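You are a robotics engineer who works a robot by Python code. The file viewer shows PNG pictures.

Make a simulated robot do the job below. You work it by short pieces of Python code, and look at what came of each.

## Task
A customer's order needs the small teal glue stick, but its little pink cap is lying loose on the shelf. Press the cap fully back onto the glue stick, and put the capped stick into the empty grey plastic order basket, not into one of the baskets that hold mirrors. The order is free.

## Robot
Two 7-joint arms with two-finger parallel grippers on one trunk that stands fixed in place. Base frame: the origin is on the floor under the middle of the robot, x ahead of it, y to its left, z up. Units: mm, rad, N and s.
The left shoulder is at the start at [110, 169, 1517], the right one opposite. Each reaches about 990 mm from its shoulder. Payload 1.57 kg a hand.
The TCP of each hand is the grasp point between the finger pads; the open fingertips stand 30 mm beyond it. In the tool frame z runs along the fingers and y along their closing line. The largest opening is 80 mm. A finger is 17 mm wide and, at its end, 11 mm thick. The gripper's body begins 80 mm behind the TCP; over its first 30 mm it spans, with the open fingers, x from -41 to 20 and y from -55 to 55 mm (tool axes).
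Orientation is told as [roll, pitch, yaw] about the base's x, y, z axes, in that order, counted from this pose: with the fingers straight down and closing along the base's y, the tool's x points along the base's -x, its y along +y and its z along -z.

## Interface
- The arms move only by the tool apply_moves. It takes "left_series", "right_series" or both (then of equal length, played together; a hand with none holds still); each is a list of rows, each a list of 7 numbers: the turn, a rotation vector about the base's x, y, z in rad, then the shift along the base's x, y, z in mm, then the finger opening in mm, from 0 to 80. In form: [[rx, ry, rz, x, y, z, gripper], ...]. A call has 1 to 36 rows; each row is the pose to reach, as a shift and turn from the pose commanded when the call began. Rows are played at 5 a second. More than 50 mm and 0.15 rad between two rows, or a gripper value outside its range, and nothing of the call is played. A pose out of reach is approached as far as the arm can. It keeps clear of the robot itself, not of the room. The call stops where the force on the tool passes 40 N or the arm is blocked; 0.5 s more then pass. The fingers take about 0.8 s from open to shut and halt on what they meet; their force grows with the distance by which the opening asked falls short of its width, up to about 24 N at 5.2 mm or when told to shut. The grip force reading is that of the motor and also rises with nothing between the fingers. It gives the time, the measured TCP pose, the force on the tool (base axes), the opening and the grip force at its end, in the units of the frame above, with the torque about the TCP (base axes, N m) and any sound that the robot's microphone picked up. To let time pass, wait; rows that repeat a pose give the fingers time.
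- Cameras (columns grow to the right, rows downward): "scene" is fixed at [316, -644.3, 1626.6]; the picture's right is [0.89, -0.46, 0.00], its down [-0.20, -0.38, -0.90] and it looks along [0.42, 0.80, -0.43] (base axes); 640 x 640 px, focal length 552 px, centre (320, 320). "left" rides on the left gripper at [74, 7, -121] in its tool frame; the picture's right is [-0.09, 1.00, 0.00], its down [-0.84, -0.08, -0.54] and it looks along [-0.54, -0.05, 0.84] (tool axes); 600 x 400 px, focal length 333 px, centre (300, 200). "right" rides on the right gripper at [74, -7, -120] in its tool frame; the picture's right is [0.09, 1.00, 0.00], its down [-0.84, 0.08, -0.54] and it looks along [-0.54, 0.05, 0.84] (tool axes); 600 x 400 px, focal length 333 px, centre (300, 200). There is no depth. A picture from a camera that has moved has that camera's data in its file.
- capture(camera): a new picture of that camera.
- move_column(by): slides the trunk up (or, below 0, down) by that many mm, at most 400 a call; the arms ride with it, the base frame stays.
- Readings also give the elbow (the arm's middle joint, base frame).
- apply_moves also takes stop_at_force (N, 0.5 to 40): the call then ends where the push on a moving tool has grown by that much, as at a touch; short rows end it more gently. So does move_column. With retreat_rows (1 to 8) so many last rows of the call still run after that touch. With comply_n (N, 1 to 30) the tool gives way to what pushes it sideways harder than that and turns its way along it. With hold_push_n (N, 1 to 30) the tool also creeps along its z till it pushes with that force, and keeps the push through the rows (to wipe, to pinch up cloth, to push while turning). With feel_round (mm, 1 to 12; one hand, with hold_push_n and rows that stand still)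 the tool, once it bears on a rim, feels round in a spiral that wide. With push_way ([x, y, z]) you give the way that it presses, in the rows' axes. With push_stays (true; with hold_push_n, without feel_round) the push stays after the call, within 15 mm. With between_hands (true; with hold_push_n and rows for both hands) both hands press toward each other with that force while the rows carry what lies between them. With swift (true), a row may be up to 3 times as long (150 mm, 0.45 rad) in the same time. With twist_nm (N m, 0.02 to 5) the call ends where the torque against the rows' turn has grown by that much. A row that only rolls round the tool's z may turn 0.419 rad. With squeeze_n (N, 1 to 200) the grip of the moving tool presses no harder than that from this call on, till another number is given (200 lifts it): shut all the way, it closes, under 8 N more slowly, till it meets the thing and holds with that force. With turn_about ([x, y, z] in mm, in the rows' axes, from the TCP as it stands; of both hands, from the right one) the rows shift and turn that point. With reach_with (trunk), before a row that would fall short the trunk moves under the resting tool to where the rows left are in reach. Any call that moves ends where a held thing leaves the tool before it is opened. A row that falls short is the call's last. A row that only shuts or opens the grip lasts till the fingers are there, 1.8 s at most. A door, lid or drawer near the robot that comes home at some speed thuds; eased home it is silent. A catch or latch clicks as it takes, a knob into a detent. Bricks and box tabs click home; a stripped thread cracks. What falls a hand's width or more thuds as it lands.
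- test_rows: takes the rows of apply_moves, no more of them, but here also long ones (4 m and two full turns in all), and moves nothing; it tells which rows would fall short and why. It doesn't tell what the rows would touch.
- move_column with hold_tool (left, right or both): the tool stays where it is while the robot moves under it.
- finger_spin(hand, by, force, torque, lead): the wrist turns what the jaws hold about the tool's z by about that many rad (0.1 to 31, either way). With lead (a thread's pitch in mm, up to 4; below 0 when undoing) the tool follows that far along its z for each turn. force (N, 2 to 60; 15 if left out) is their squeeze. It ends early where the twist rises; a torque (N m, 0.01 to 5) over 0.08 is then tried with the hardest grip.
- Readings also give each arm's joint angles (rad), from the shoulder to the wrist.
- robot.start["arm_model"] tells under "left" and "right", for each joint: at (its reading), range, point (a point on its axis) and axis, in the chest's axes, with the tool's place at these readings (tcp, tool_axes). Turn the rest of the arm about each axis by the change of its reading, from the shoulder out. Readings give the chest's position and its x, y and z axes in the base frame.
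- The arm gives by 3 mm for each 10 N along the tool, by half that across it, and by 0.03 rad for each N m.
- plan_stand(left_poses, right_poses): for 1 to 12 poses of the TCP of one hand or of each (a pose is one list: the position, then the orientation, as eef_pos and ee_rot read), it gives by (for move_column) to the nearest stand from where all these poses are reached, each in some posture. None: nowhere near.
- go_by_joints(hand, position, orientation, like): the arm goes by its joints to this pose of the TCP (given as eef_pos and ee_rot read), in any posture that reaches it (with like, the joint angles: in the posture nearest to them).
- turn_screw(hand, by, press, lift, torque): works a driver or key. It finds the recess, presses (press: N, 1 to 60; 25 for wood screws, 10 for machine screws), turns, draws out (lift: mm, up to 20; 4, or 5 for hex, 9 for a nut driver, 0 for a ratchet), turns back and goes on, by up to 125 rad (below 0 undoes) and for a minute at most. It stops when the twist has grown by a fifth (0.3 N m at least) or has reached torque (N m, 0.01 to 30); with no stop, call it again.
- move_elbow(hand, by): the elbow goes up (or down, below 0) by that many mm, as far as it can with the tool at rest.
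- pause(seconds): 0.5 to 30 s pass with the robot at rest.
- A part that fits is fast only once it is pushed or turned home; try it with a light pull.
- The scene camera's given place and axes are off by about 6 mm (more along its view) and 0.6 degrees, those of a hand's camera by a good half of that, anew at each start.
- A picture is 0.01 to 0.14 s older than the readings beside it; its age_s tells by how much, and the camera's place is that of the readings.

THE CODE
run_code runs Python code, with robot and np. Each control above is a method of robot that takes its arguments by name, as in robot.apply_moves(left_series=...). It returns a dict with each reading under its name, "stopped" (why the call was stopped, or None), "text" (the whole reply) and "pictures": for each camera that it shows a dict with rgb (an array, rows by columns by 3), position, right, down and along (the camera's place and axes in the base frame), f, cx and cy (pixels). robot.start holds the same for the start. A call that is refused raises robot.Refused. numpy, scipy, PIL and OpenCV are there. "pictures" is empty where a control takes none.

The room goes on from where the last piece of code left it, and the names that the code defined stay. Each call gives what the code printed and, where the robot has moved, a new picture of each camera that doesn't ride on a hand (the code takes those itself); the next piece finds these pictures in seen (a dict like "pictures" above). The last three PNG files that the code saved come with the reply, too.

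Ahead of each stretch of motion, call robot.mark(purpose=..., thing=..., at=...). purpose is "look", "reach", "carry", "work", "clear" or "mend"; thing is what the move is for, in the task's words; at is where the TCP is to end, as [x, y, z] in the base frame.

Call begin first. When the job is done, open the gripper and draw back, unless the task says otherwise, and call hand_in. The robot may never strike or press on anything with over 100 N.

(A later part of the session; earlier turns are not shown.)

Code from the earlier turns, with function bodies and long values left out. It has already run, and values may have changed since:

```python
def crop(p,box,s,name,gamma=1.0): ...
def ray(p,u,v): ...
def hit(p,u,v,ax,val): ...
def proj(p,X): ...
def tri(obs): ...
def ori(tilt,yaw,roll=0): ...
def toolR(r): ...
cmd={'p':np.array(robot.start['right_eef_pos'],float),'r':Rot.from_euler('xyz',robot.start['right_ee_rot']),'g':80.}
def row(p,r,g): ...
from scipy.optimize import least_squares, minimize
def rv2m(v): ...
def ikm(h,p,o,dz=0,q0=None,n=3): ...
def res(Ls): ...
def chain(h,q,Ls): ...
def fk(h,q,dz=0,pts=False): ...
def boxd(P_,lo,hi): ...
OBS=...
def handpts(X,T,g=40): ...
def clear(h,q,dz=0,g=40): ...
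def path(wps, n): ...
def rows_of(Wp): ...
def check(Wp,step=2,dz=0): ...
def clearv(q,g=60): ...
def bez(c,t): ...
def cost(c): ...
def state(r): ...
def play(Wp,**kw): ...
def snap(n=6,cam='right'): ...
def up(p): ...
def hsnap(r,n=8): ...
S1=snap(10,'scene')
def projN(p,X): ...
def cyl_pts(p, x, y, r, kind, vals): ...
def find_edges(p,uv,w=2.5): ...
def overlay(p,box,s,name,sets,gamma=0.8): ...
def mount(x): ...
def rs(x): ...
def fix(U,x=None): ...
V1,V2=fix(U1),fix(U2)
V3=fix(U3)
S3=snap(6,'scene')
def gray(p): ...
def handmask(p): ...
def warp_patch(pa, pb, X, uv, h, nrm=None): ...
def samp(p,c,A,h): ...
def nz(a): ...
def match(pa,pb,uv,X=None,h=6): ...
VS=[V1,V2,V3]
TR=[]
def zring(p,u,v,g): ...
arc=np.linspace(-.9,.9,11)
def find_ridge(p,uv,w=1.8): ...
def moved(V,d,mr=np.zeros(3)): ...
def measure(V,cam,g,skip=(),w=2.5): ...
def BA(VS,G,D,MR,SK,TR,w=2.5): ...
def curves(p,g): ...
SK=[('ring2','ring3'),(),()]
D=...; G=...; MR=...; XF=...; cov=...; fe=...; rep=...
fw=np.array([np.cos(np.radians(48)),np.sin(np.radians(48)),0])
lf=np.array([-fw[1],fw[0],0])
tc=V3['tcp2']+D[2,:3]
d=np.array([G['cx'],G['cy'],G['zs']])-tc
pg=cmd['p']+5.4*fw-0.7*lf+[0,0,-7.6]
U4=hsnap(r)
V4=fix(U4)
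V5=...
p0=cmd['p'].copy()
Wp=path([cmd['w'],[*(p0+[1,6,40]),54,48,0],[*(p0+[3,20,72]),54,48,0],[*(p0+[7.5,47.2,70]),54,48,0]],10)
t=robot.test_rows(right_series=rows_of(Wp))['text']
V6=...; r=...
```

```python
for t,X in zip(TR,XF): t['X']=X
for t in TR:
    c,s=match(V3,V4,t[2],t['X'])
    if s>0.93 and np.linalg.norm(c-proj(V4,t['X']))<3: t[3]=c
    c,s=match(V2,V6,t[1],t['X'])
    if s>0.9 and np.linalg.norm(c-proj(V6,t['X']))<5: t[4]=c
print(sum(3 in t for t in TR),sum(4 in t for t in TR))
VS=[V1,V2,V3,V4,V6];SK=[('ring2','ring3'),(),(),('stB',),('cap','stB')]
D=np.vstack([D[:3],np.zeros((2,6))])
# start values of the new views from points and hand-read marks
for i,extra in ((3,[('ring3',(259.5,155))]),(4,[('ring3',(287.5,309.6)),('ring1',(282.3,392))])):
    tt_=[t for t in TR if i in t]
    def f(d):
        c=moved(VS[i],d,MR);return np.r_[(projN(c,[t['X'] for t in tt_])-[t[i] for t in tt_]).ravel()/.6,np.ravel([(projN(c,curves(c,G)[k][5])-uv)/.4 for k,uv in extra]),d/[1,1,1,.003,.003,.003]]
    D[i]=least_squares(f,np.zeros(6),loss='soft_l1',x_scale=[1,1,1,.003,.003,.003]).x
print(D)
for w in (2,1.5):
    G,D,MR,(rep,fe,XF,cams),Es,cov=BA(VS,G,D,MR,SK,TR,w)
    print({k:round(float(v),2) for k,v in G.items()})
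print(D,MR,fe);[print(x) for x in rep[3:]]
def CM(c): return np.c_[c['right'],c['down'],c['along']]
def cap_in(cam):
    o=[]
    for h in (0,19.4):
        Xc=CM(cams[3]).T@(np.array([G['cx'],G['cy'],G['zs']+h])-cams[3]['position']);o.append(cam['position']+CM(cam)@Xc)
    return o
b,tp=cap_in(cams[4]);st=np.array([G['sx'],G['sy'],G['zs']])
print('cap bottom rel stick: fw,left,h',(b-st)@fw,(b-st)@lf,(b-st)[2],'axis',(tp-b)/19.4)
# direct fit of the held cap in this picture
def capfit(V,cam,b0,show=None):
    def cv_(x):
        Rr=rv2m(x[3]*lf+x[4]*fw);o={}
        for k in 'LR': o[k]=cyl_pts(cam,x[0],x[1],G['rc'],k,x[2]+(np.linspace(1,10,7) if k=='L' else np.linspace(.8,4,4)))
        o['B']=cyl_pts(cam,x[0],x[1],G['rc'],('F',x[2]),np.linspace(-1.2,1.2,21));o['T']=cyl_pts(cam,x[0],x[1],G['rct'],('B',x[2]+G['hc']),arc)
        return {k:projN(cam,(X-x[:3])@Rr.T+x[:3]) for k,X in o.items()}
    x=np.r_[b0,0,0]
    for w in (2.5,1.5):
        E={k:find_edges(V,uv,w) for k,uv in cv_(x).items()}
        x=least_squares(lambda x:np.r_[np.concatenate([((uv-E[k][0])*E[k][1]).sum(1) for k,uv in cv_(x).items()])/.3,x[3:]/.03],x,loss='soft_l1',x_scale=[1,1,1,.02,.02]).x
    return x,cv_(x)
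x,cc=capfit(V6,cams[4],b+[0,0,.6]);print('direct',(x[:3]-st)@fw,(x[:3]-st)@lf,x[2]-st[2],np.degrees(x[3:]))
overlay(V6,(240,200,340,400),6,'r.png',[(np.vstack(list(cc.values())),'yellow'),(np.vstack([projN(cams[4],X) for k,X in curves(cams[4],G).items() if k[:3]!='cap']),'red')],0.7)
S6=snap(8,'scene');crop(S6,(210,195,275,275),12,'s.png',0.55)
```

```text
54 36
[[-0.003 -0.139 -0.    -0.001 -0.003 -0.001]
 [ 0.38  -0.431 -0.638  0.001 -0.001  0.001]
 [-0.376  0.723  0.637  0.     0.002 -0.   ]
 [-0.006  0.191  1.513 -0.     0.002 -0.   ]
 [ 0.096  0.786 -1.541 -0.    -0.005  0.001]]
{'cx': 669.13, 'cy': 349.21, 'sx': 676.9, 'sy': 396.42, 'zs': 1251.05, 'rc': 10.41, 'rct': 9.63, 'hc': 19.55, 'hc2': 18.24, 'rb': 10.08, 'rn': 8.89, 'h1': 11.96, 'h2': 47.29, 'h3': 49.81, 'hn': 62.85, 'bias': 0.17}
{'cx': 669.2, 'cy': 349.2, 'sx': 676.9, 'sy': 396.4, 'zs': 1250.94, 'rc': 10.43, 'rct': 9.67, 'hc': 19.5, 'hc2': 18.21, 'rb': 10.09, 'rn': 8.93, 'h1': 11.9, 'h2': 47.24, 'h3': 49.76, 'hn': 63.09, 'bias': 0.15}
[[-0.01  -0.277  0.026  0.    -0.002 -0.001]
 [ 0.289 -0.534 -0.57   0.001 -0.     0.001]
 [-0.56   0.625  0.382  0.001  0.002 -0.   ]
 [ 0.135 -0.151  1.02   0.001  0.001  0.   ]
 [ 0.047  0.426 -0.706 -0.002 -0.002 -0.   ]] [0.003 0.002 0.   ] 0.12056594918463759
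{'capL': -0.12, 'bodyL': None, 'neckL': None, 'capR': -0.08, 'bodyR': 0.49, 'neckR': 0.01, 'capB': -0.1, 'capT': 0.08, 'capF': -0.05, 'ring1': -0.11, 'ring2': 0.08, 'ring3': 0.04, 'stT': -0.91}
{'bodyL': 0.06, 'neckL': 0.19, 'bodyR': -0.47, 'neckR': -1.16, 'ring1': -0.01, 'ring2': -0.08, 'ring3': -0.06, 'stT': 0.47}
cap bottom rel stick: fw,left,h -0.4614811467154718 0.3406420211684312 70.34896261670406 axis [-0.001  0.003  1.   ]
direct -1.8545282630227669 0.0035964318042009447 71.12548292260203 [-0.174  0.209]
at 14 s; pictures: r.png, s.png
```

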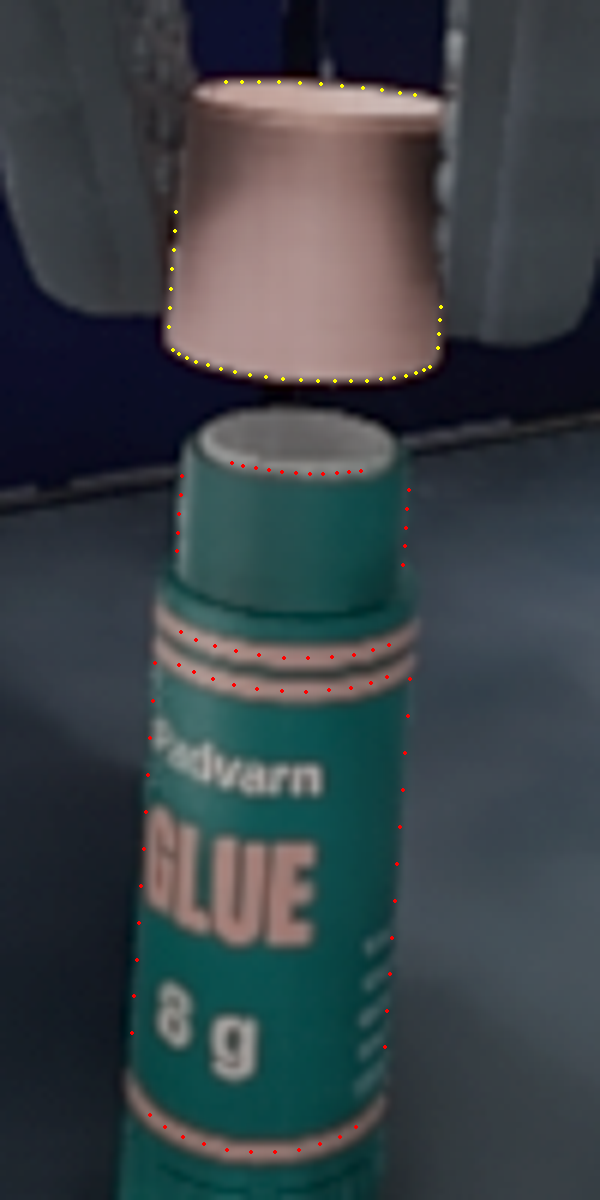

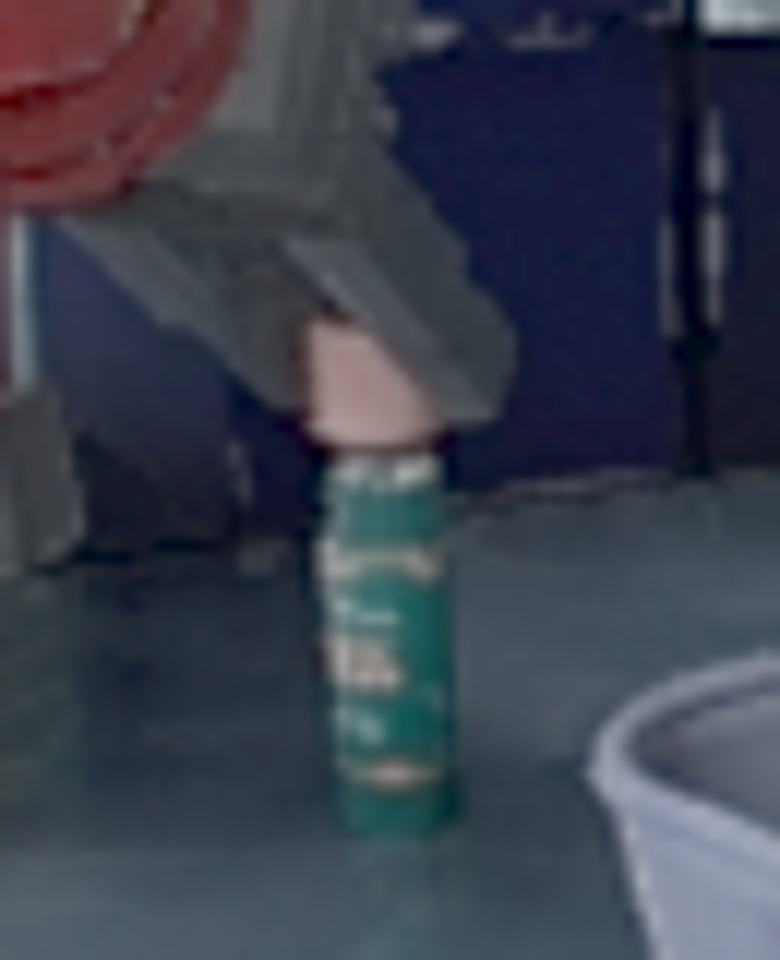

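```python
p1=cmd['p']+0.7*fw
dzs=[3,6,8,9.5,11,12.5,14,15.5,17,18.5,20]
Wp=np.array([[*(p1-[0,0,d]),54,48,0] for d in dzs])
robot.mark(purpose='work',thing='pink cap onto the glue stick',at=list(Wp[-1,:3]))
r=play(Wp,stop_at_force=4)
U7=hsnap(r);V7=fix(U7);print(V7['tcp2'],V7['tcp2']-V6['tcp2'])
crop(U7,(220,195,360,400),5,'r.png',0.7)
```

```text
stopped: stopped in row 7 (right hand): the force on the tool changed by as much as was asked; the commanded pose now lies on the row's line, as far along as the tool got
time_s: 16.4
right_eef_pos: [666.4, 384.4, 1338.0]
right_ee_rot: [0.003, -0.945, 0.835]
right_contact_force: [-0.2, -0.5, 1.9]
right_ft_torque: [0.02, 0.0, 0.01]
right_finger_gap: 20.1
right_grasp_force: 24.4
right_joint angles: [-0.267, 0.555, -0.339, 0.106, -0.059, -0.375, 0.134]
right_elbow: [419.4, 81.7, 1421.8]
right joints allow a turn about the tool's z of: [3.316, -3.142]
trunk travel left (down, up): [-831.0, 59.0]
chest position: [3.3, 2.9, 1432.8]
stopped in row 7 (right hand): the force on the tool changed by as much as was asked; the commanded pose now lies on the row's line, as far along as the tool got
[ 665.742  384.739 1338.425] [ 0.086  0.53  -9.421]
at 16 s; pictures: scene, r.png
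```

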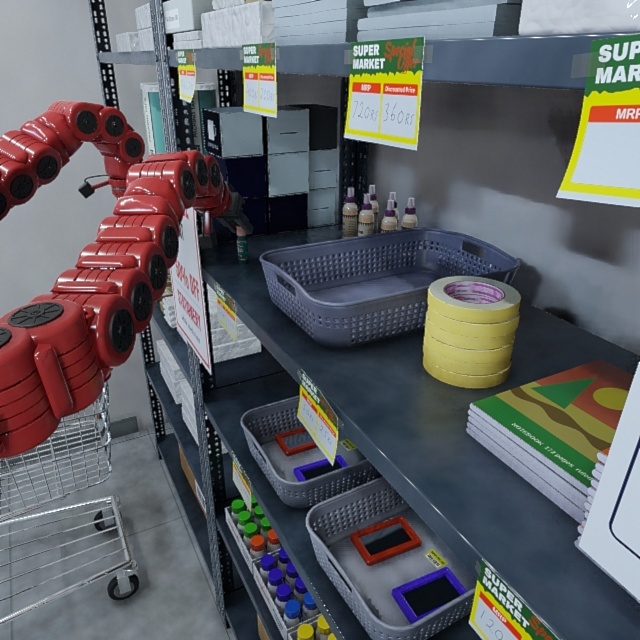

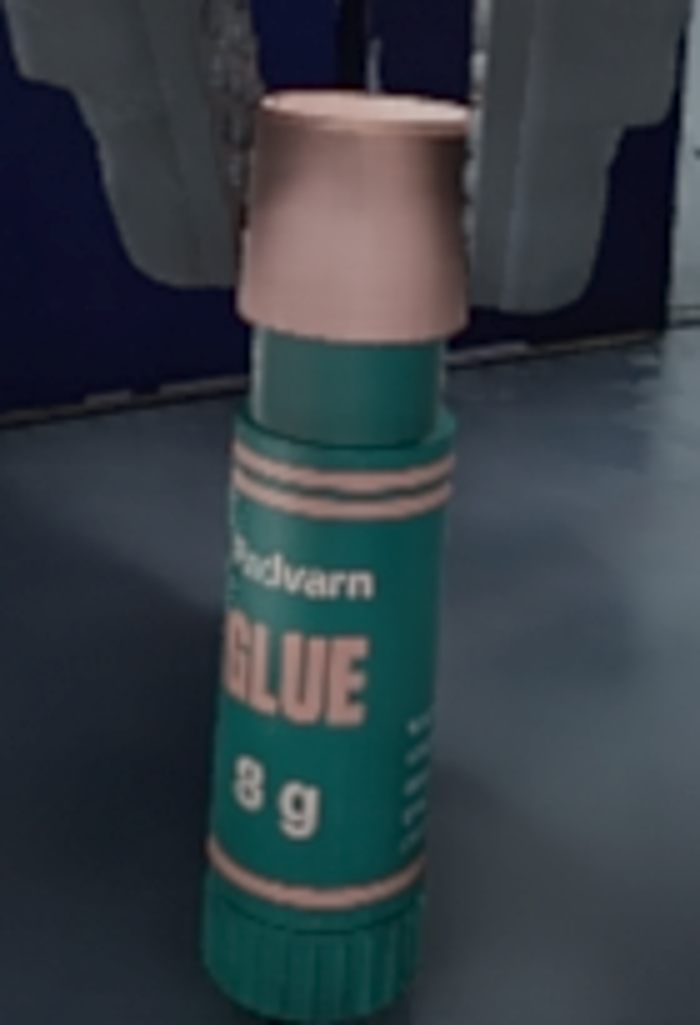

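```python
for t,X in zip(TR,XF): t['X']=X
def locate(V,ref=4):
    ob=[]
    for t in TR:
        if ref in t:
            c,s=match(VS[ref],V,t[ref],t['X'])
            if s>0.93 and np.linalg.norm(c-proj(V,t['X']))<5: ob.append((t['X'],c-(t[ref]-proj(cams[ref],t['X']))))
    def f(d):
        c=moved(V,d,MR);return np.r_[(projN(c,[o[0] for o in ob])-[o[1] for o in ob]).ravel()/.2,d/[1,1,1,.003,.003,.003]]
    s=least_squares(f,np.zeros(6),loss='soft_l1',x_scale=[1,1,1,.003,.003,.003]);print(len(ob),s.x,np.median(np.abs(s.fun))*.2);return moved(V,s.x,MR)
def stickfit(V,cam):
    def cv_(x):
        g=dict(G);o=np.array([G['sx'],G['sy'],G['zs']])+x[0]*fw+x[1]*lf+[0,0,x[2]];g.update(sx=o[0],sy=o[1],zs=o[2]);Rr=rv2m(x[3]*lf+x[4]*fw)
        return {k:projN(cam,(X-o)@Rr.T+o) for k,X in curves(cam,g).items() if k[:4] in('body','ring')}
    x=np.zeros(5)
    for w in (2.5,1.5):
        E={k:(find_ridge(V,uv,w) if k[0]=='r' else find_edges(V,uv,w)) for k,uv in cv_(x).items()}
        x=least_squares(lambda x:np.r_[np.concatenate([((uv-E[k][0])*E[k][1]).sum(1)/(.2 if k[0]=='r' else .6) for k,uv in cv_(x).items()]),x[2]/.1,x[3:]/.01],x,loss='soft_l1',x_scale=[1,1,1,.02,.02]).x
    return x
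c7=locate(V7)
for V,c in ((V6,cams[4]),(V7,c7)):
    b,tp=cap_in(c);print('cap by grip',(b-st)@fw,(b-st)@lf,(b-st)[2])
    x,cc=capfit(V,c,b+[0,0,.6]);print('direct',(x[:3]-st)@fw,(x[:3]-st)@lf,x[2]-st[2],np.degrees(x[3:]))
    print('stick',stickfit(V,c))
for V in (V4,V5):
    x,cc=capfit(V,cams[3],np.array([G['cx'],G['cy'],G['zs']]));d=x[:3]-[G['cx'],G['cy'],G['zs']];print('at pick',d@fw,d@lf,d[2],np.degrees(x[3:]))
crop(U7,(250,205,330,315),11,'r.png',0.6)
S7=snap(12,'scene');crop(S7,(220,210,265,270),18,'s.png',0.55)
```

```text
35 [ 0.076  0.362  0.11  -0.    -0.001 -0.001] 0.08029255330532134
cap by grip -0.4614811467154718 0.3406420211684312 70.34896261670406
direct -1.8545282630227669 0.0035964318042009447 71.12548292260203 [-0.174  0.209]
stick [-0.053 -0.072 -0.013  0.002  0.   ]
cap by grip 0.025854612929002093 0.43044368025931257 61.86280329479041
direct -1.3965499350263681 0.13188011994058654 62.67798110905164 [0.125 0.272]
stick [-0.046  0.176 -0.021 -0.002  0.001]
at pick -2.1265255547498403 -0.1047512989143329 0.29754392598056256 [0.898 1.252]
at pick -2.230070225357199 -0.34388355695134976 0.900200629914707 [1.305 1.131]
at 16 s; pictures: r.png, s.png
```

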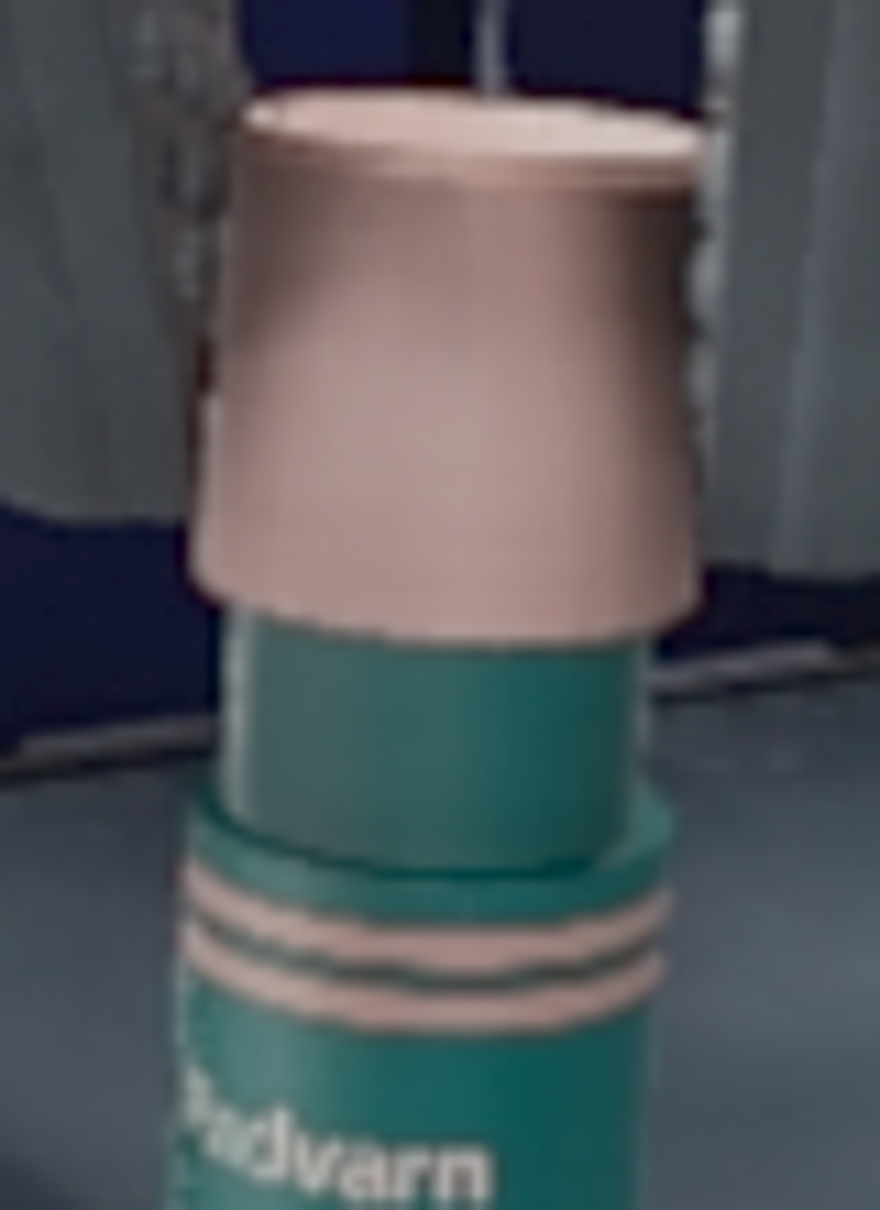

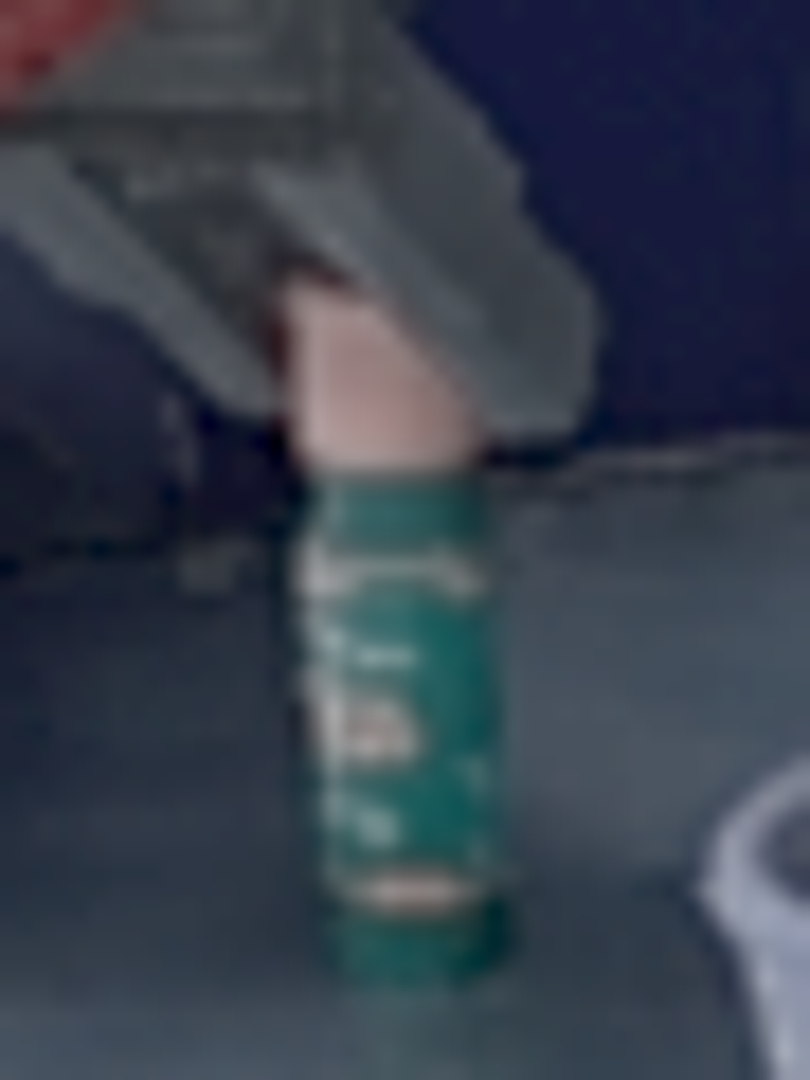

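```python
cmd['p']=np.array([p1[0],p1[1],1338.]);cmd['w']=np.array([*cmd['p'],54,48,0])
p2=cmd['p'].copy()
Wp=np.array([[*(p2-[0,0,d]),54,48,0] for d in np.arange(1,16)*1.0])
robot.mark(purpose='work',thing='pink cap onto the glue stick',at=list(p2-[0,0,10.5]))
r=play(Wp,stop_at_force=22)
U8=hsnap(r);V8=fix(U8);print(V8['tcp2'],V8['tcp2']-V7['tcp2'])
crop(U8,(220,195,360,400),5,'r.png',0.7)
```

```text
stopped: None
time_s: 19.8
right_eef_pos: [666.4, 384.1, 1328.0]
right_ee_rot: [0.001, -0.962, 0.833]
right_contact_force: [-0.1, 0.9, 7.8]
right_ft_torque: [0.23, -0.14, 0.01]
right_finger_gap: 20.1
right_grasp_force: 23.9
right_joint angles: [-0.25, 0.536, -0.353, 0.117, -0.094, -0.37, 0.131]
right_elbow: [417.8, 80.8, 1404.6]
right joints allow a turn about the tool's z of: [3.316, -3.142]
trunk travel left (down, up): [-831.0, 59.0]
chest position: [2.7, 2.6, 1432.1]
heard: snap
[ 665.447  384.19  1326.773] [ -0.295  -0.549 -11.652]
at 20 s; pictures: scene, r.png
```

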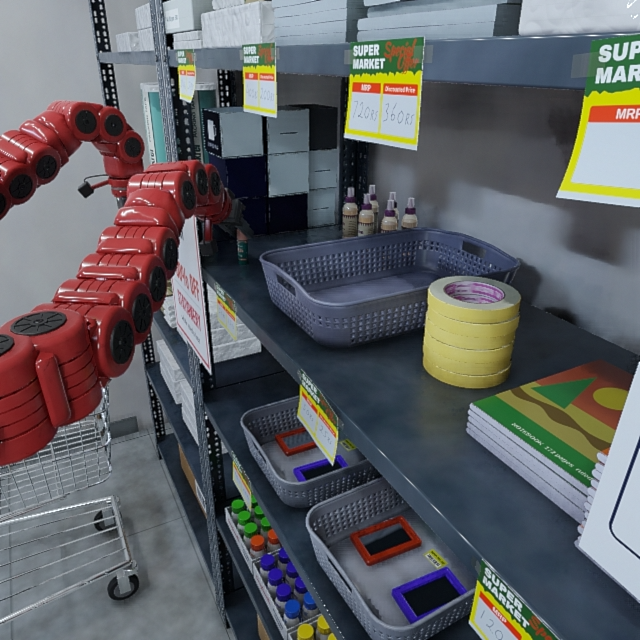

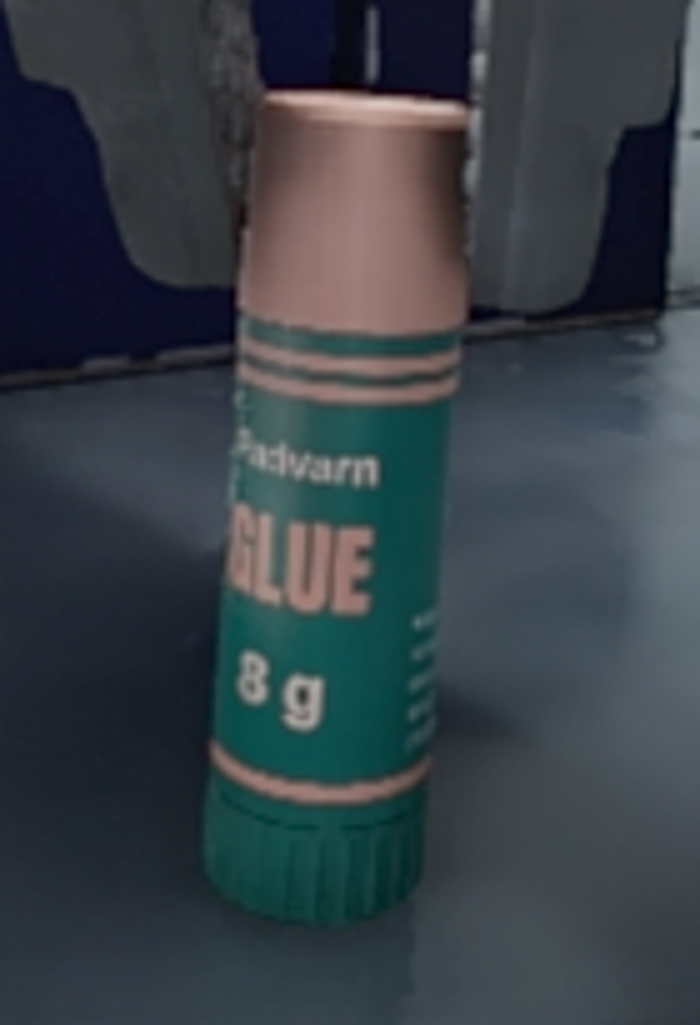

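```python
crop(U8,(250,205,330,300),11,'r.png',0.6)
Sc=dict(S1);Sc['cx']=322.1;Sc['cy']=324.0
for zr in (1328,1334): print(zr,[hit(Sc,u,v,2,zr)[:2].round() for u,v in [(335,306),(312,300),(270,265),(260,258),(268,251.5),(300,245),(360,236),(420,229),(519,262)]])
print('bottom',[hit(Sc,u,v,2,1251)[:2].round() for u,v in [(272,302),(322,344),(345,348),(420,328)]])
for xr in (628,640): print(xr,[hit(V1,u,v,0,xr).round() for u,v in [(598,243),(540,242),(500,239)]])
print('left rim',[hit(V1,u,v,1,225).round() for u,v in [(460,224),(500,221),(555,216)]])
print('handle',[hit(Sc,u,v,0,630).round() for u,v in [(278,268),(290,277),(300,287)]])
print('tags',[hit(Sc,u,v,0,590).round() for u,v in [(179,98),(192,103),(243,111),(277,117),(430,81)]])
OBS.pop('basket',None)
OBS.update(bfront=([622,-30,1251],[645,215,1345]),bleft=([640,205,1251],[1000,232,1336]),shelf=([588,-700,1210],[1100,1500,1251]),sign=([578,408,980],[592,710,1425]))
T54=toolR(ori(54,48));sb=T54.T@(16*fw+[0,0,-76.5]);sax=T54.T@[0,0,1.]
def stickclear(w):
    T=toolR(ori(w[3],w[4]));Pp=w[:3]+np.array([sb+sax*h for h in (5,20,40,60)])@T.T
    return (w[:3]+T@sb).round(),{k:int(boxd(Pp,*OBS[k]).min()-12) for k in ('bfront','bleft')}
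p3=np.array([*cmd['p'][:2],1345.])
Wc=path([[*p3,54,48,0],[672,345,1400,68,46,0],[684,270,1424,75,41,0],[696,185,1424,75,36,0],[708,135,1395,65,32,0],[712,125,1345,54,32,0]],18)
check(Wc,1)
for w in Wc: print(stickclear(w))
check(np.array([[712,125,1330,54,32,0],[712,125,1330,54,32,45]]),1)
print(robot.test_rows(right_series=rows_of(Wc))['text'])
```

```text
1328 [array([651., -39.]), array([633.,  -6.]), array([638., 159.]), array([637., 200.]), array([663., 227.]), array([730., 236.]), array([857., 235.]), array([988., 222.]), array([1012.,  -19.])]
1334 [array([645., -51.]), array([627., -19.]), array([632., 143.]), array([631., 183.]), array([656., 210.]), array([721., 218.]), array([846., 218.]), array([975., 205.]), array([998., -31.])]
bottom [array([649., 183.]), array([652.,   1.]), array([676., -26.]), array([814., -21.])]
628 [array([ 628.,  135., 1342.]), array([ 628.,  153., 1339.]), array([ 628.,  168., 1337.])]
640 [array([ 640.,  136., 1340.]), array([ 640.,  155., 1337.]), array([ 640.,  172., 1336.])]
left rim [array([ 723.,  225., 1333.]), array([ 813.,  225., 1332.]), array([1040.,  225., 1331.])]
handle [array([ 630.,  105., 1341.]), array([ 630.,   61., 1341.]), array([ 630.,   26., 1337.])]
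tags [array([ 590.,  451., 1570.]), array([ 590.,  365., 1566.]), array([ 590.,  112., 1569.]), array([ 590.,   -4., 1570.]), array([ 590., -290., 1615.])]
[ 667.  383. 1353.   56.   48.    0.] 0.45 [-0.76  0.49  0.    0.21  0.07 -0.45 -0.06] {'sign': 29, 'tag1': 46, 'bfront': 51, 'bleft': 58}
[ 668.  378. 1363.   58.   48.    0.] 0.49 [-0.76  0.48  0.    0.23  0.07 -0.45 -0.06] {'sign': 35, 'tag1': 50, 'bfront': 49, 'bleft': 57}
[ 669.  370. 1375.   62.   47.    0.] 0.54 [-0.75  0.47  0.    0.26  0.08 -0.45 -0.06] {'sign': 45, 'tag1': 56, 'bfront': 45, 'bleft': 56}
[ 670.  360. 1388.   65.   47.    0.] 0.59 [-0.73  0.45  0.    0.29  0.08 -0.45 -0.05] {'sign': 58, 'bfront': 42, 'bleft': 55}
[ 672.  346. 1399.   68.   46.    0.] 0.64 [-0.71  0.43 -0.    0.31  0.09 -0.46 -0.05] {'bfront': 38, 'bleft': 55}
[ 675.  328. 1409.   71.   45.    0.] 0.68 [-0.88  0.42  0.18  0.33  0.27 -0.45 -0.03] {'bfront': 35, 'bleft': 55}
[ 679.  303. 1419.   73.   43.    0.] 0.7 [-0.94  0.4   0.28  0.35  0.38 -0.45  0.01] {'tag2': 51, 'bfront': 34, 'bleft': 55}
[ 683.  275. 1424.   75.   41.    0.] 0.67 [-0.9   0.38  0.29  0.38  0.42 -0.46  0.05] {'tag2': 41, 'bfront': 34}
[ 687.  245. 1424.   75.   40.    0.] 0.63 [-0.85  0.37  0.31  0.4   0.47 -0.47  0.09] {'tag2': 36, 'bfront': 33}
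[ 692.  214. 1424.   75.   38.    0.] 0.59 [-0.79  0.36  0.33  0.42  0.52 -0.48  0.13] {'tag2': 35, 'bfront': 32}
[ 696.  186. 1424.   75.   36.    0.] 0.56 [-0.74  0.35  0.35  0.44  0.57 -0.49  0.16] {'tag2': 35, 'bfront': 31}
[ 701.  162. 1418.   73.   34.    0.] 0.51 [-0.71  0.35  0.37  0.45  0.61 -0.51  0.19] {'tag2': 32, 'bfront': 30}
[ 706.  143. 1406.   68.   32.    0.] 0.44 [-0.72  0.36  0.41  0.44  0.67 -0.53  0.19] {'tag2': 26, 'bfront': 29}
[ 708.  134. 1393.   64.   32.    0.] 0.39 [-0.74  0.36  0.43  0.43  0.71 -0.55  0.17] {'tag2': 22, 'bfront': 27}
[ 710.  129. 1379.   61.   32.    0.] 0.36 [-0.76  0.37  0.45  0.42  0.73 -0.56  0.15] {'tag2': 21, 'bfront': 23}
[ 711.  127. 1366.   58.   32.    0.] 0.34 [-0.78  0.37  0.46  0.4   0.74 -0.57  0.13] {'tag2': 23, 'bfront': 19}
[ 712.  125. 1354.   56.   32.    0.] 0.32 [-0.8   0.37  0.47  0.39  0.74 -0.57  0.11] {'tag2': 26, 'bfront': 16}
[ 712.  125. 1345.   54.   32.    0.] 0.31 [-0.81  0.37  0.48  0.39  0.74 -0.58  0.1 ] {'tag2': 29, 'bfront': 14}
[ 712.  125. 1345.   54.   32.    0.] 0.31 [-0.81  0.37  0.48  0.39  0.74 -0.58  0.1 ] {'tag2': 29, 'bfront': 14}
(array([ 680.,  397., 1277.]), {'bfront': 171, 'bleft': 151})
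(array([ 683.,  394., 1288.]), {'bfront': 167, 'bleft': 147})
(array([ 686.,  389., 1301.]), {'bfront': 161, 'bleft': 141})
(array([ 691.,  382., 1316.]), {'bfront': 153, 'bleft': 133})
(array([ 695.,  371., 1329.]), {'bfront': 144, 'bleft': 123})
(array([ 701.,  354., 1341.]), {'bfront': 131, 'bleft': 108})
(array([ 708.,  331., 1352.]), {'bfront': 115, 'bleft': 87})
(array([ 715.,  303., 1358.]), {'bfront': 97, 'bleft': 62})
(array([ 720.,  272., 1358.]), {'bfront': 80, 'bleft': 35})
(array([ 725.,  240., 1358.]), {'bfront': 71, 'bleft': 15})
(array([ 730.,  211., 1358.]), {'bfront': 73, 'bleft': 14})
(array([ 734.,  185., 1351.]), {'bfront': 75, 'bleft': 16})
(array([ 735.,  162., 1335.]), {'bfront': 73, 'bleft': 32})
(array([ 733.,  150., 1320.]), {'bfront': 71, 'bleft': 43})
(array([ 731.,  143., 1305.]), {'bfront': 70, 'bleft': 50})
(array([ 729.,  138., 1290.]), {'bfront': 68, 'bleft': 55})
(array([ 727.,  135., 1278.]), {'bfront': 68, 'bleft': 58})
(array([ 726.,  133., 1268.]), {'bfront': 68, 'bleft': 59})
[ 712  125 1330   54   32    0] 0.29 [ 0.01  0.35 -0.49  0.4  -0.52 -0.59 -0.28] {'tag2': 44, 'bfront': 12}
[ 712  125 1330   54   32   45] 0.29 [ 0.01  0.35 -0.49  0.4  -0.52 -0.59 -0.28] {'tag2': 44, 'bfront': 12, 'bleft': 46}
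[ 712  125 1330   54   32   45] 0.29 [ 0.01  0.35 -0.49  0.4  -0.52 -0.59 -0.28] {'tag2': 44, 'bfront': 12, 'bleft': 46}
every row is in reach
at 20 s; pictures: scene, r.png
```

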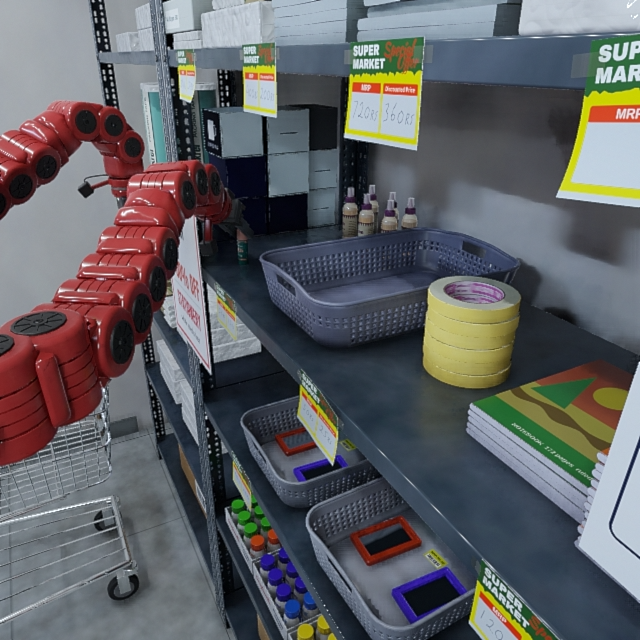

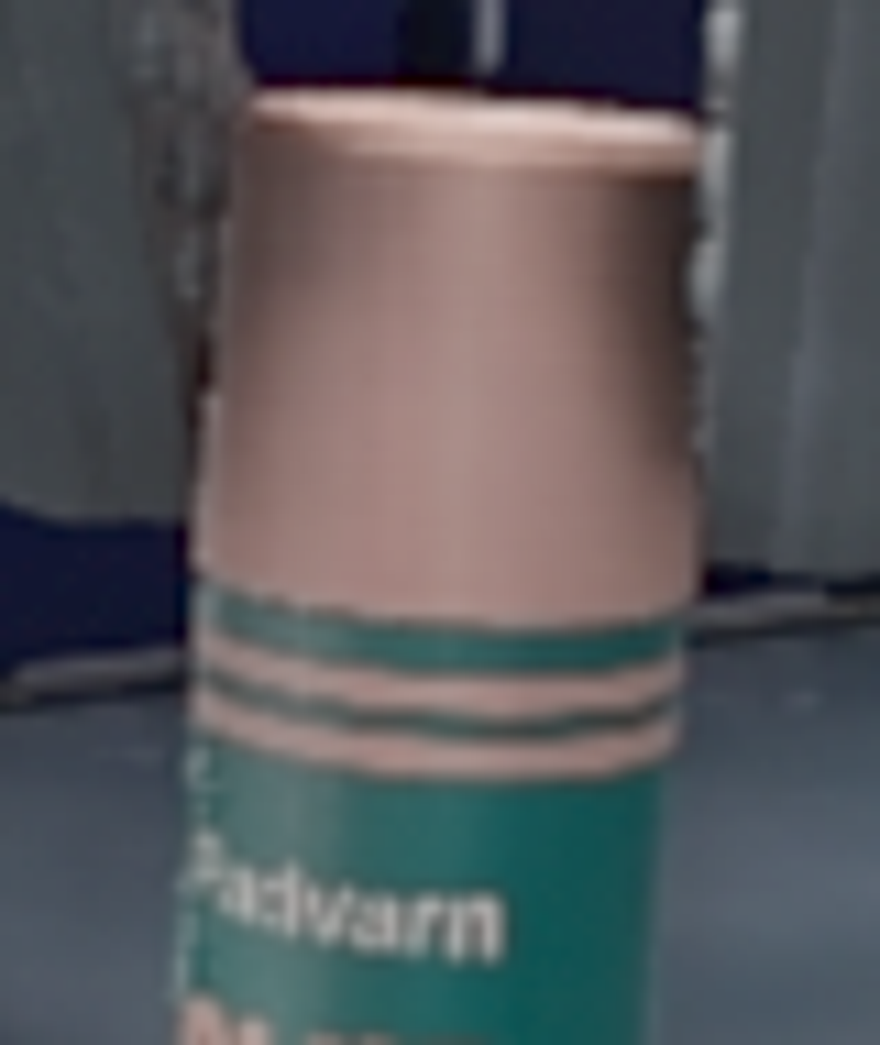

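```python
robot.mark(purpose='work',thing='capped glue stick (light pull on the cap)',at=list(p3))
r=play(path([cmd['w'],[*p3,54,48,0]],4))
U9=hsnap(r);V9=fix(U9);print(V9['tcp2'],V9['tcp2']-V8['tcp2'])
crop(U9,(220,195,360,400),5,'r.png',0.7)
S9=snap(8,'scene');crop(S9,(215,200,275,275),13,'s.png',0.55)
c8=locate(V8);print('stick when pressed',stickfit(V8,c8))
```

```text
stopped: None
time_s: 21.0
right_eef_pos: [665.8, 383.5, 1344.9]
right_ee_rot: [0.002, -0.943, 0.834]
right_contact_force: [0.6, 0.1, 0.0]
right_ft_torque: [-0.01, 0.0, 0.0]
right_finger_gap: 20.1
right_grasp_force: 23.8
right_joint angles: [-0.271, 0.56, -0.333, 0.105, -0.045, -0.379, 0.134]
right_elbow: [421.7, 81.6, 1427.1]
right joints allow a turn about the tool's z of: [3.316, -3.142]
trunk travel left (down, up): [-831.0, 59.0]
chest position: [4.6, 2.8, 1432.1]
[ 664.431  383.808 1345.216] [-1.016 -0.382 18.443]
34 [ 0.718 -0.005  1.362 -0.    -0.001 -0.001] 0.10775659221515355
stick when pressed [-1.273 -0.362 -0.008  0.014  0.003]
at 21 s; pictures: scene, r.png, s.png
```

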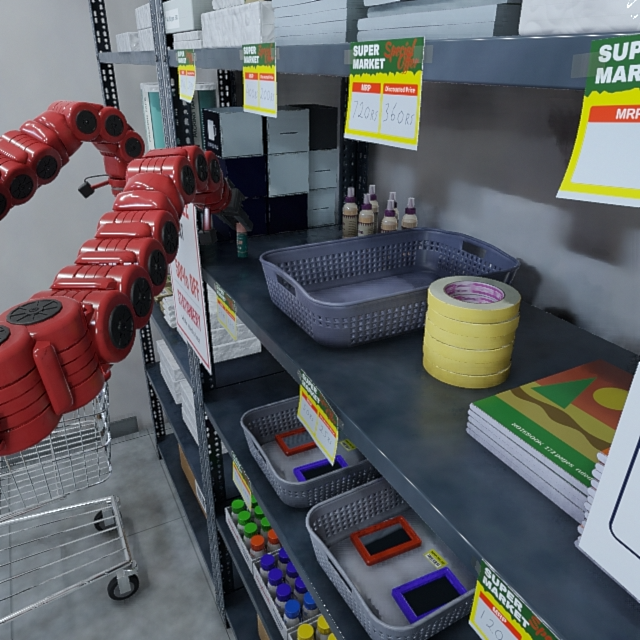

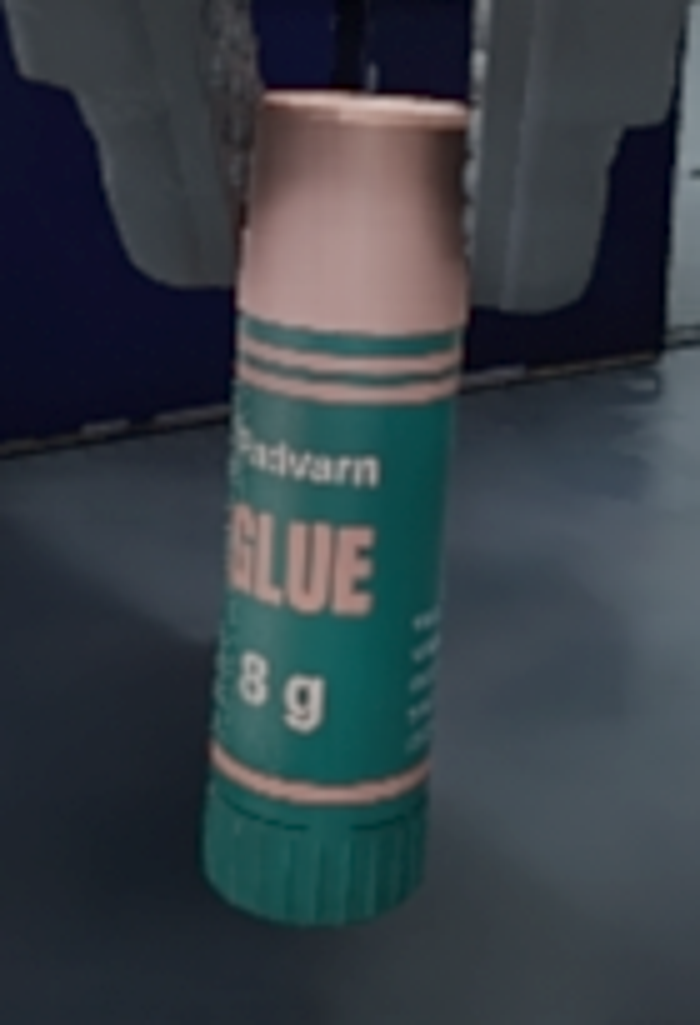

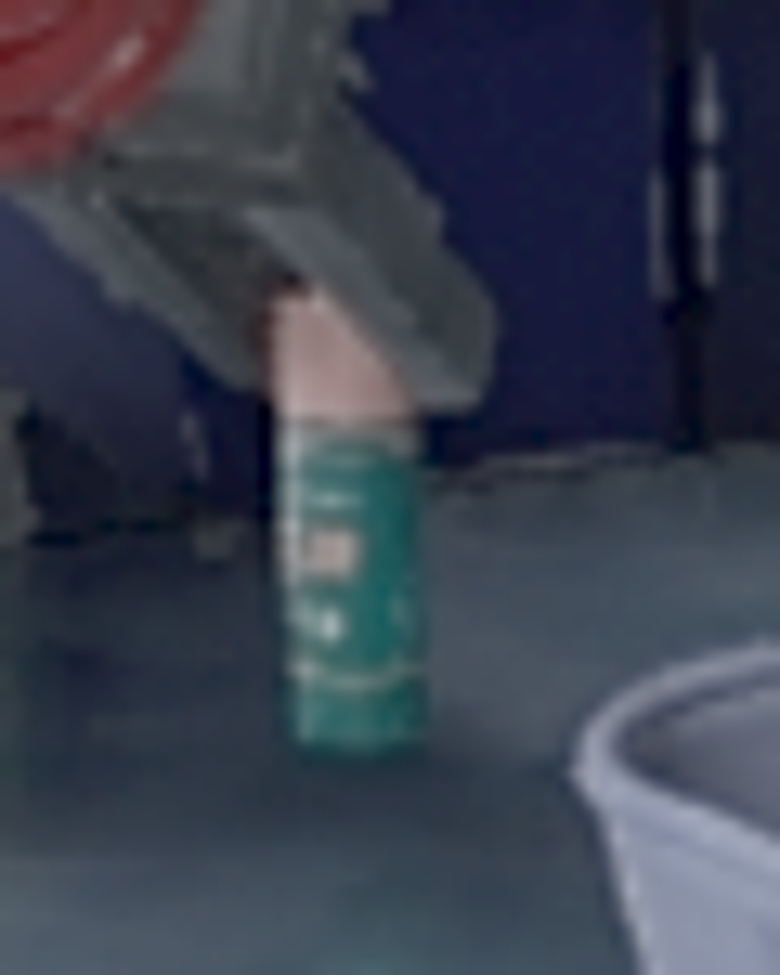

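```python
Wc=path([cmd['w'],[672,345,1402,68,46,0],[684,270,1428,75,41,0],[696,185,1428,75,36,0],[708,138,1395,66,32,0],[712,130,1345,55.5,32,0]],18)
t=robot.test_rows(right_series=rows_of(np.vstack([Wc,[712,130,1326,55.5,32,0]])))['text'];print(t)
if 'short' not in t:
    robot.mark(purpose='carry',thing='capped glue stick into the grey order basket',at=[712,130,1330])
    r=play(Wc)
    U10=hsnap(r);V10=fix(U10);print(V10['tcp2'])
    crop(U10,(0,0,600,400),2,'r.png',0.7)
    S10=snap(6,'scene');crop(S10,(190,150,410,360),5,'s.png',0.65)
```

```text
every row is in reach
stopped: None
time_s: 25.1
right_eef_pos: [708.8, 129.3, 1345.3]
right_ee_rot: [0.003, -0.971, 0.553]
right_contact_force: [0.1, 0.9, -0.2]
right_ft_torque: [-0.04, 0.02, 0.0]
right_finger_gap: 20.1
right_grasp_force: 23.8
right_joint angles: [-0.105, 0.358, -0.393, 0.424, -0.421, -0.607, -0.26]
right_elbow: [407.5, 1.5, 1333.9]
right joints allow a turn about the tool's z of: [3.142, -2.967]
trunk travel left (down, up): [-831.0, 59.0]
chest position: [3.7, 3.2, 1432.2]
[ 708.808  128.866 1345.933]
at 25 s; pictures: scene, r.png, s.png
```

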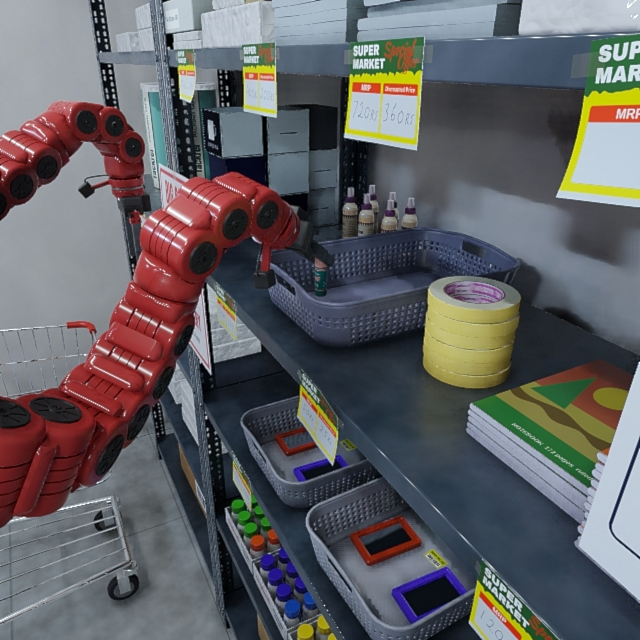

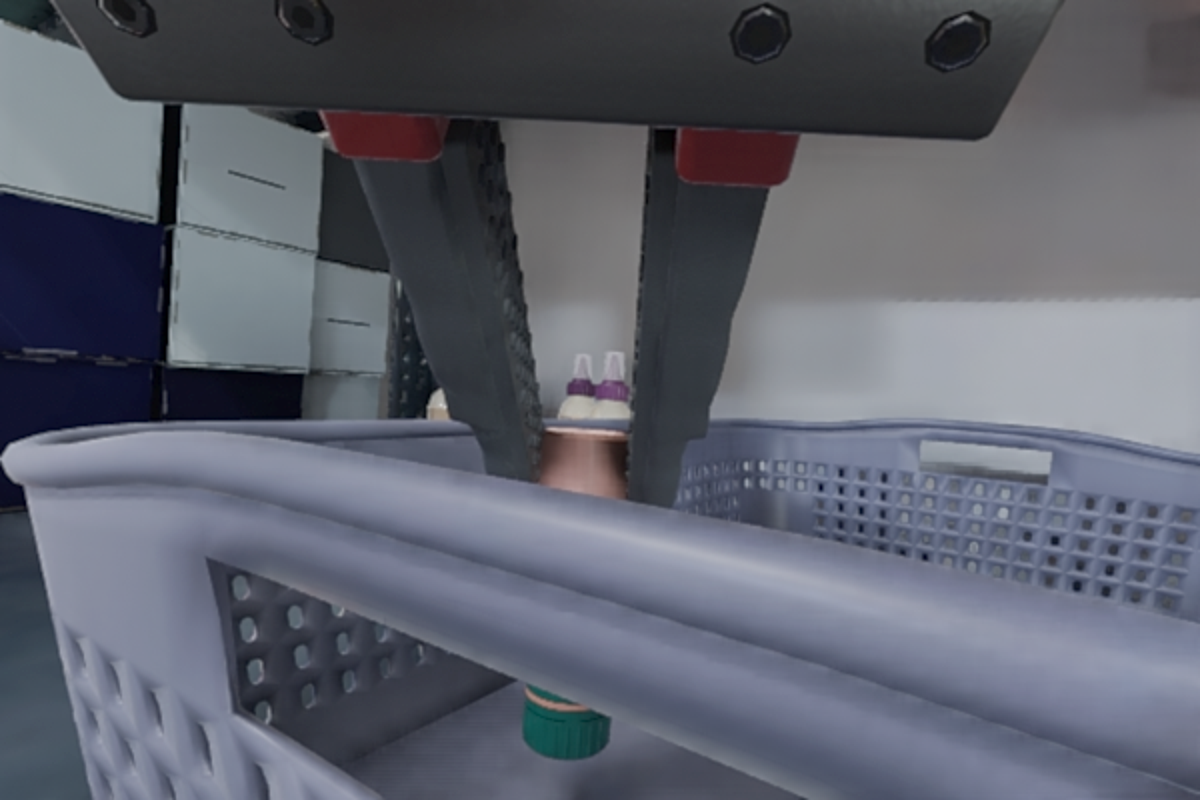

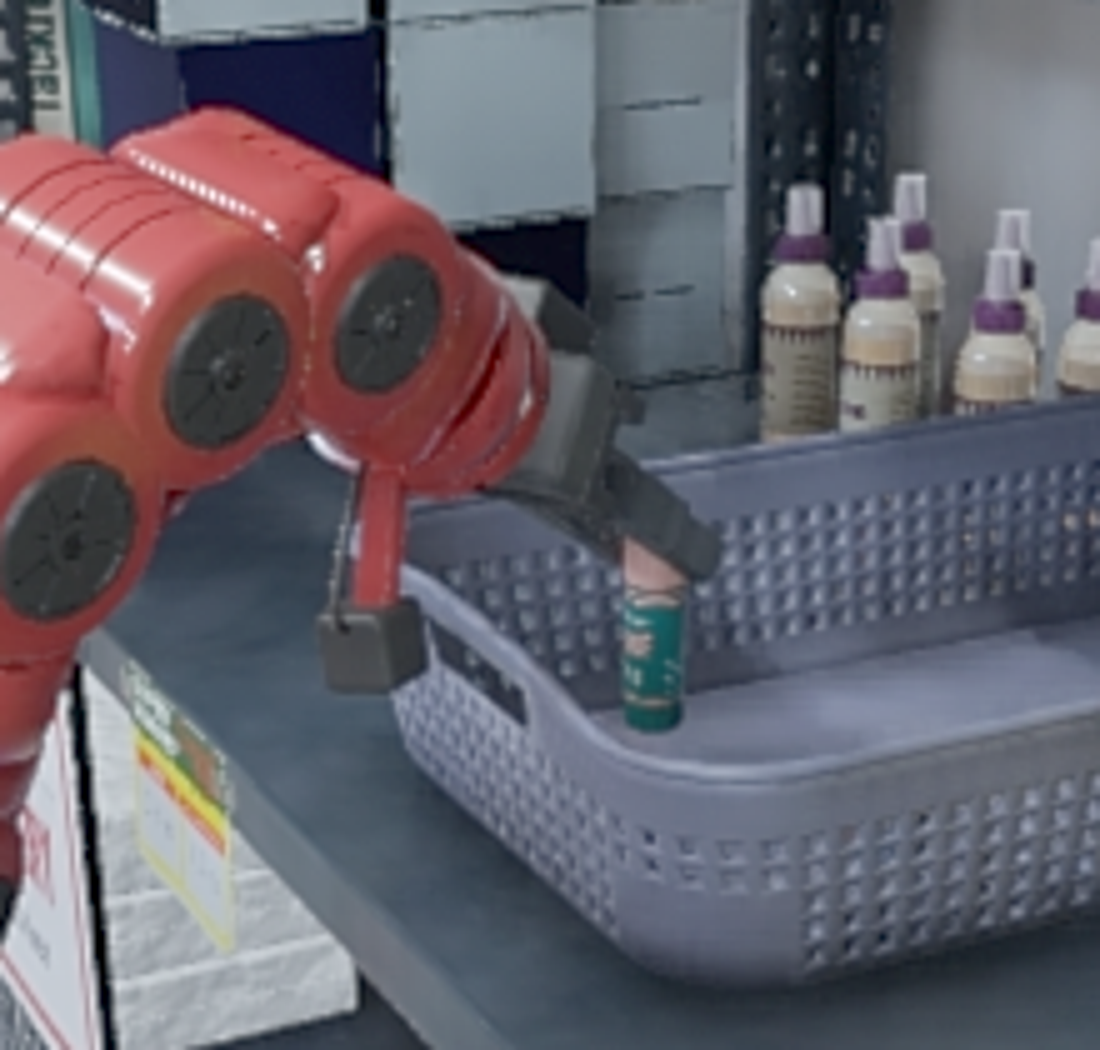

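```python
p4=cmd['p'].copy()
Wp=np.array([[*(p4-[0,0,d]),55.5,32,0] for d in [4,8,11,13,14.5,16,17.5,19,20.5,22]])
robot.mark(purpose='carry',thing='capped glue stick into the grey order basket',at=[712,130,1330])
r=play(Wp,stop_at_force=2.5)
U11=hsnap(r);V11=fix(U11);print(V11['tcp2'])
crop(U11,(0,0,600,400),2,'r.png',0.7)
S11=snap(6,'scene');crop(S11,(240,210,380,350),7,'s.png',0.65)
```

```text
stopped: stopped in row 8 (right hand): the force on the tool changed by as much as was asked; the commanded pose now lies on the row's line, as far along as the tool got
time_s: 27.2
right_eef_pos: [709.8, 128.5, 1330.1]
right_ee_rot: [0.003, -0.974, 0.553]
right_contact_force: [0.3, 0.4, 1.2]
right_ft_torque: [0.02, -0.04, 0.01]
right_finger_gap: 20.1
right_grasp_force: 24.3
right_joint angles: [-0.117, 0.344, -0.387, 0.429, -0.422, -0.599, -0.279]
right_elbow: [405.9, 3.3, 1320.0]
right joints allow a turn about the tool's z of: [3.142, -2.967]
trunk travel left (down, up): [-831.0, 59.0]
chest position: [3.6, 3.1, 1432.2]
stopped in row 8 (right hand): the force on the tool changed by as much as was asked; the commanded pose now lies on the row's line, as far along as the tool got
[ 709.869  127.961 1331.581]
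at 27 s; pictures: scene, r.png, s.png
```

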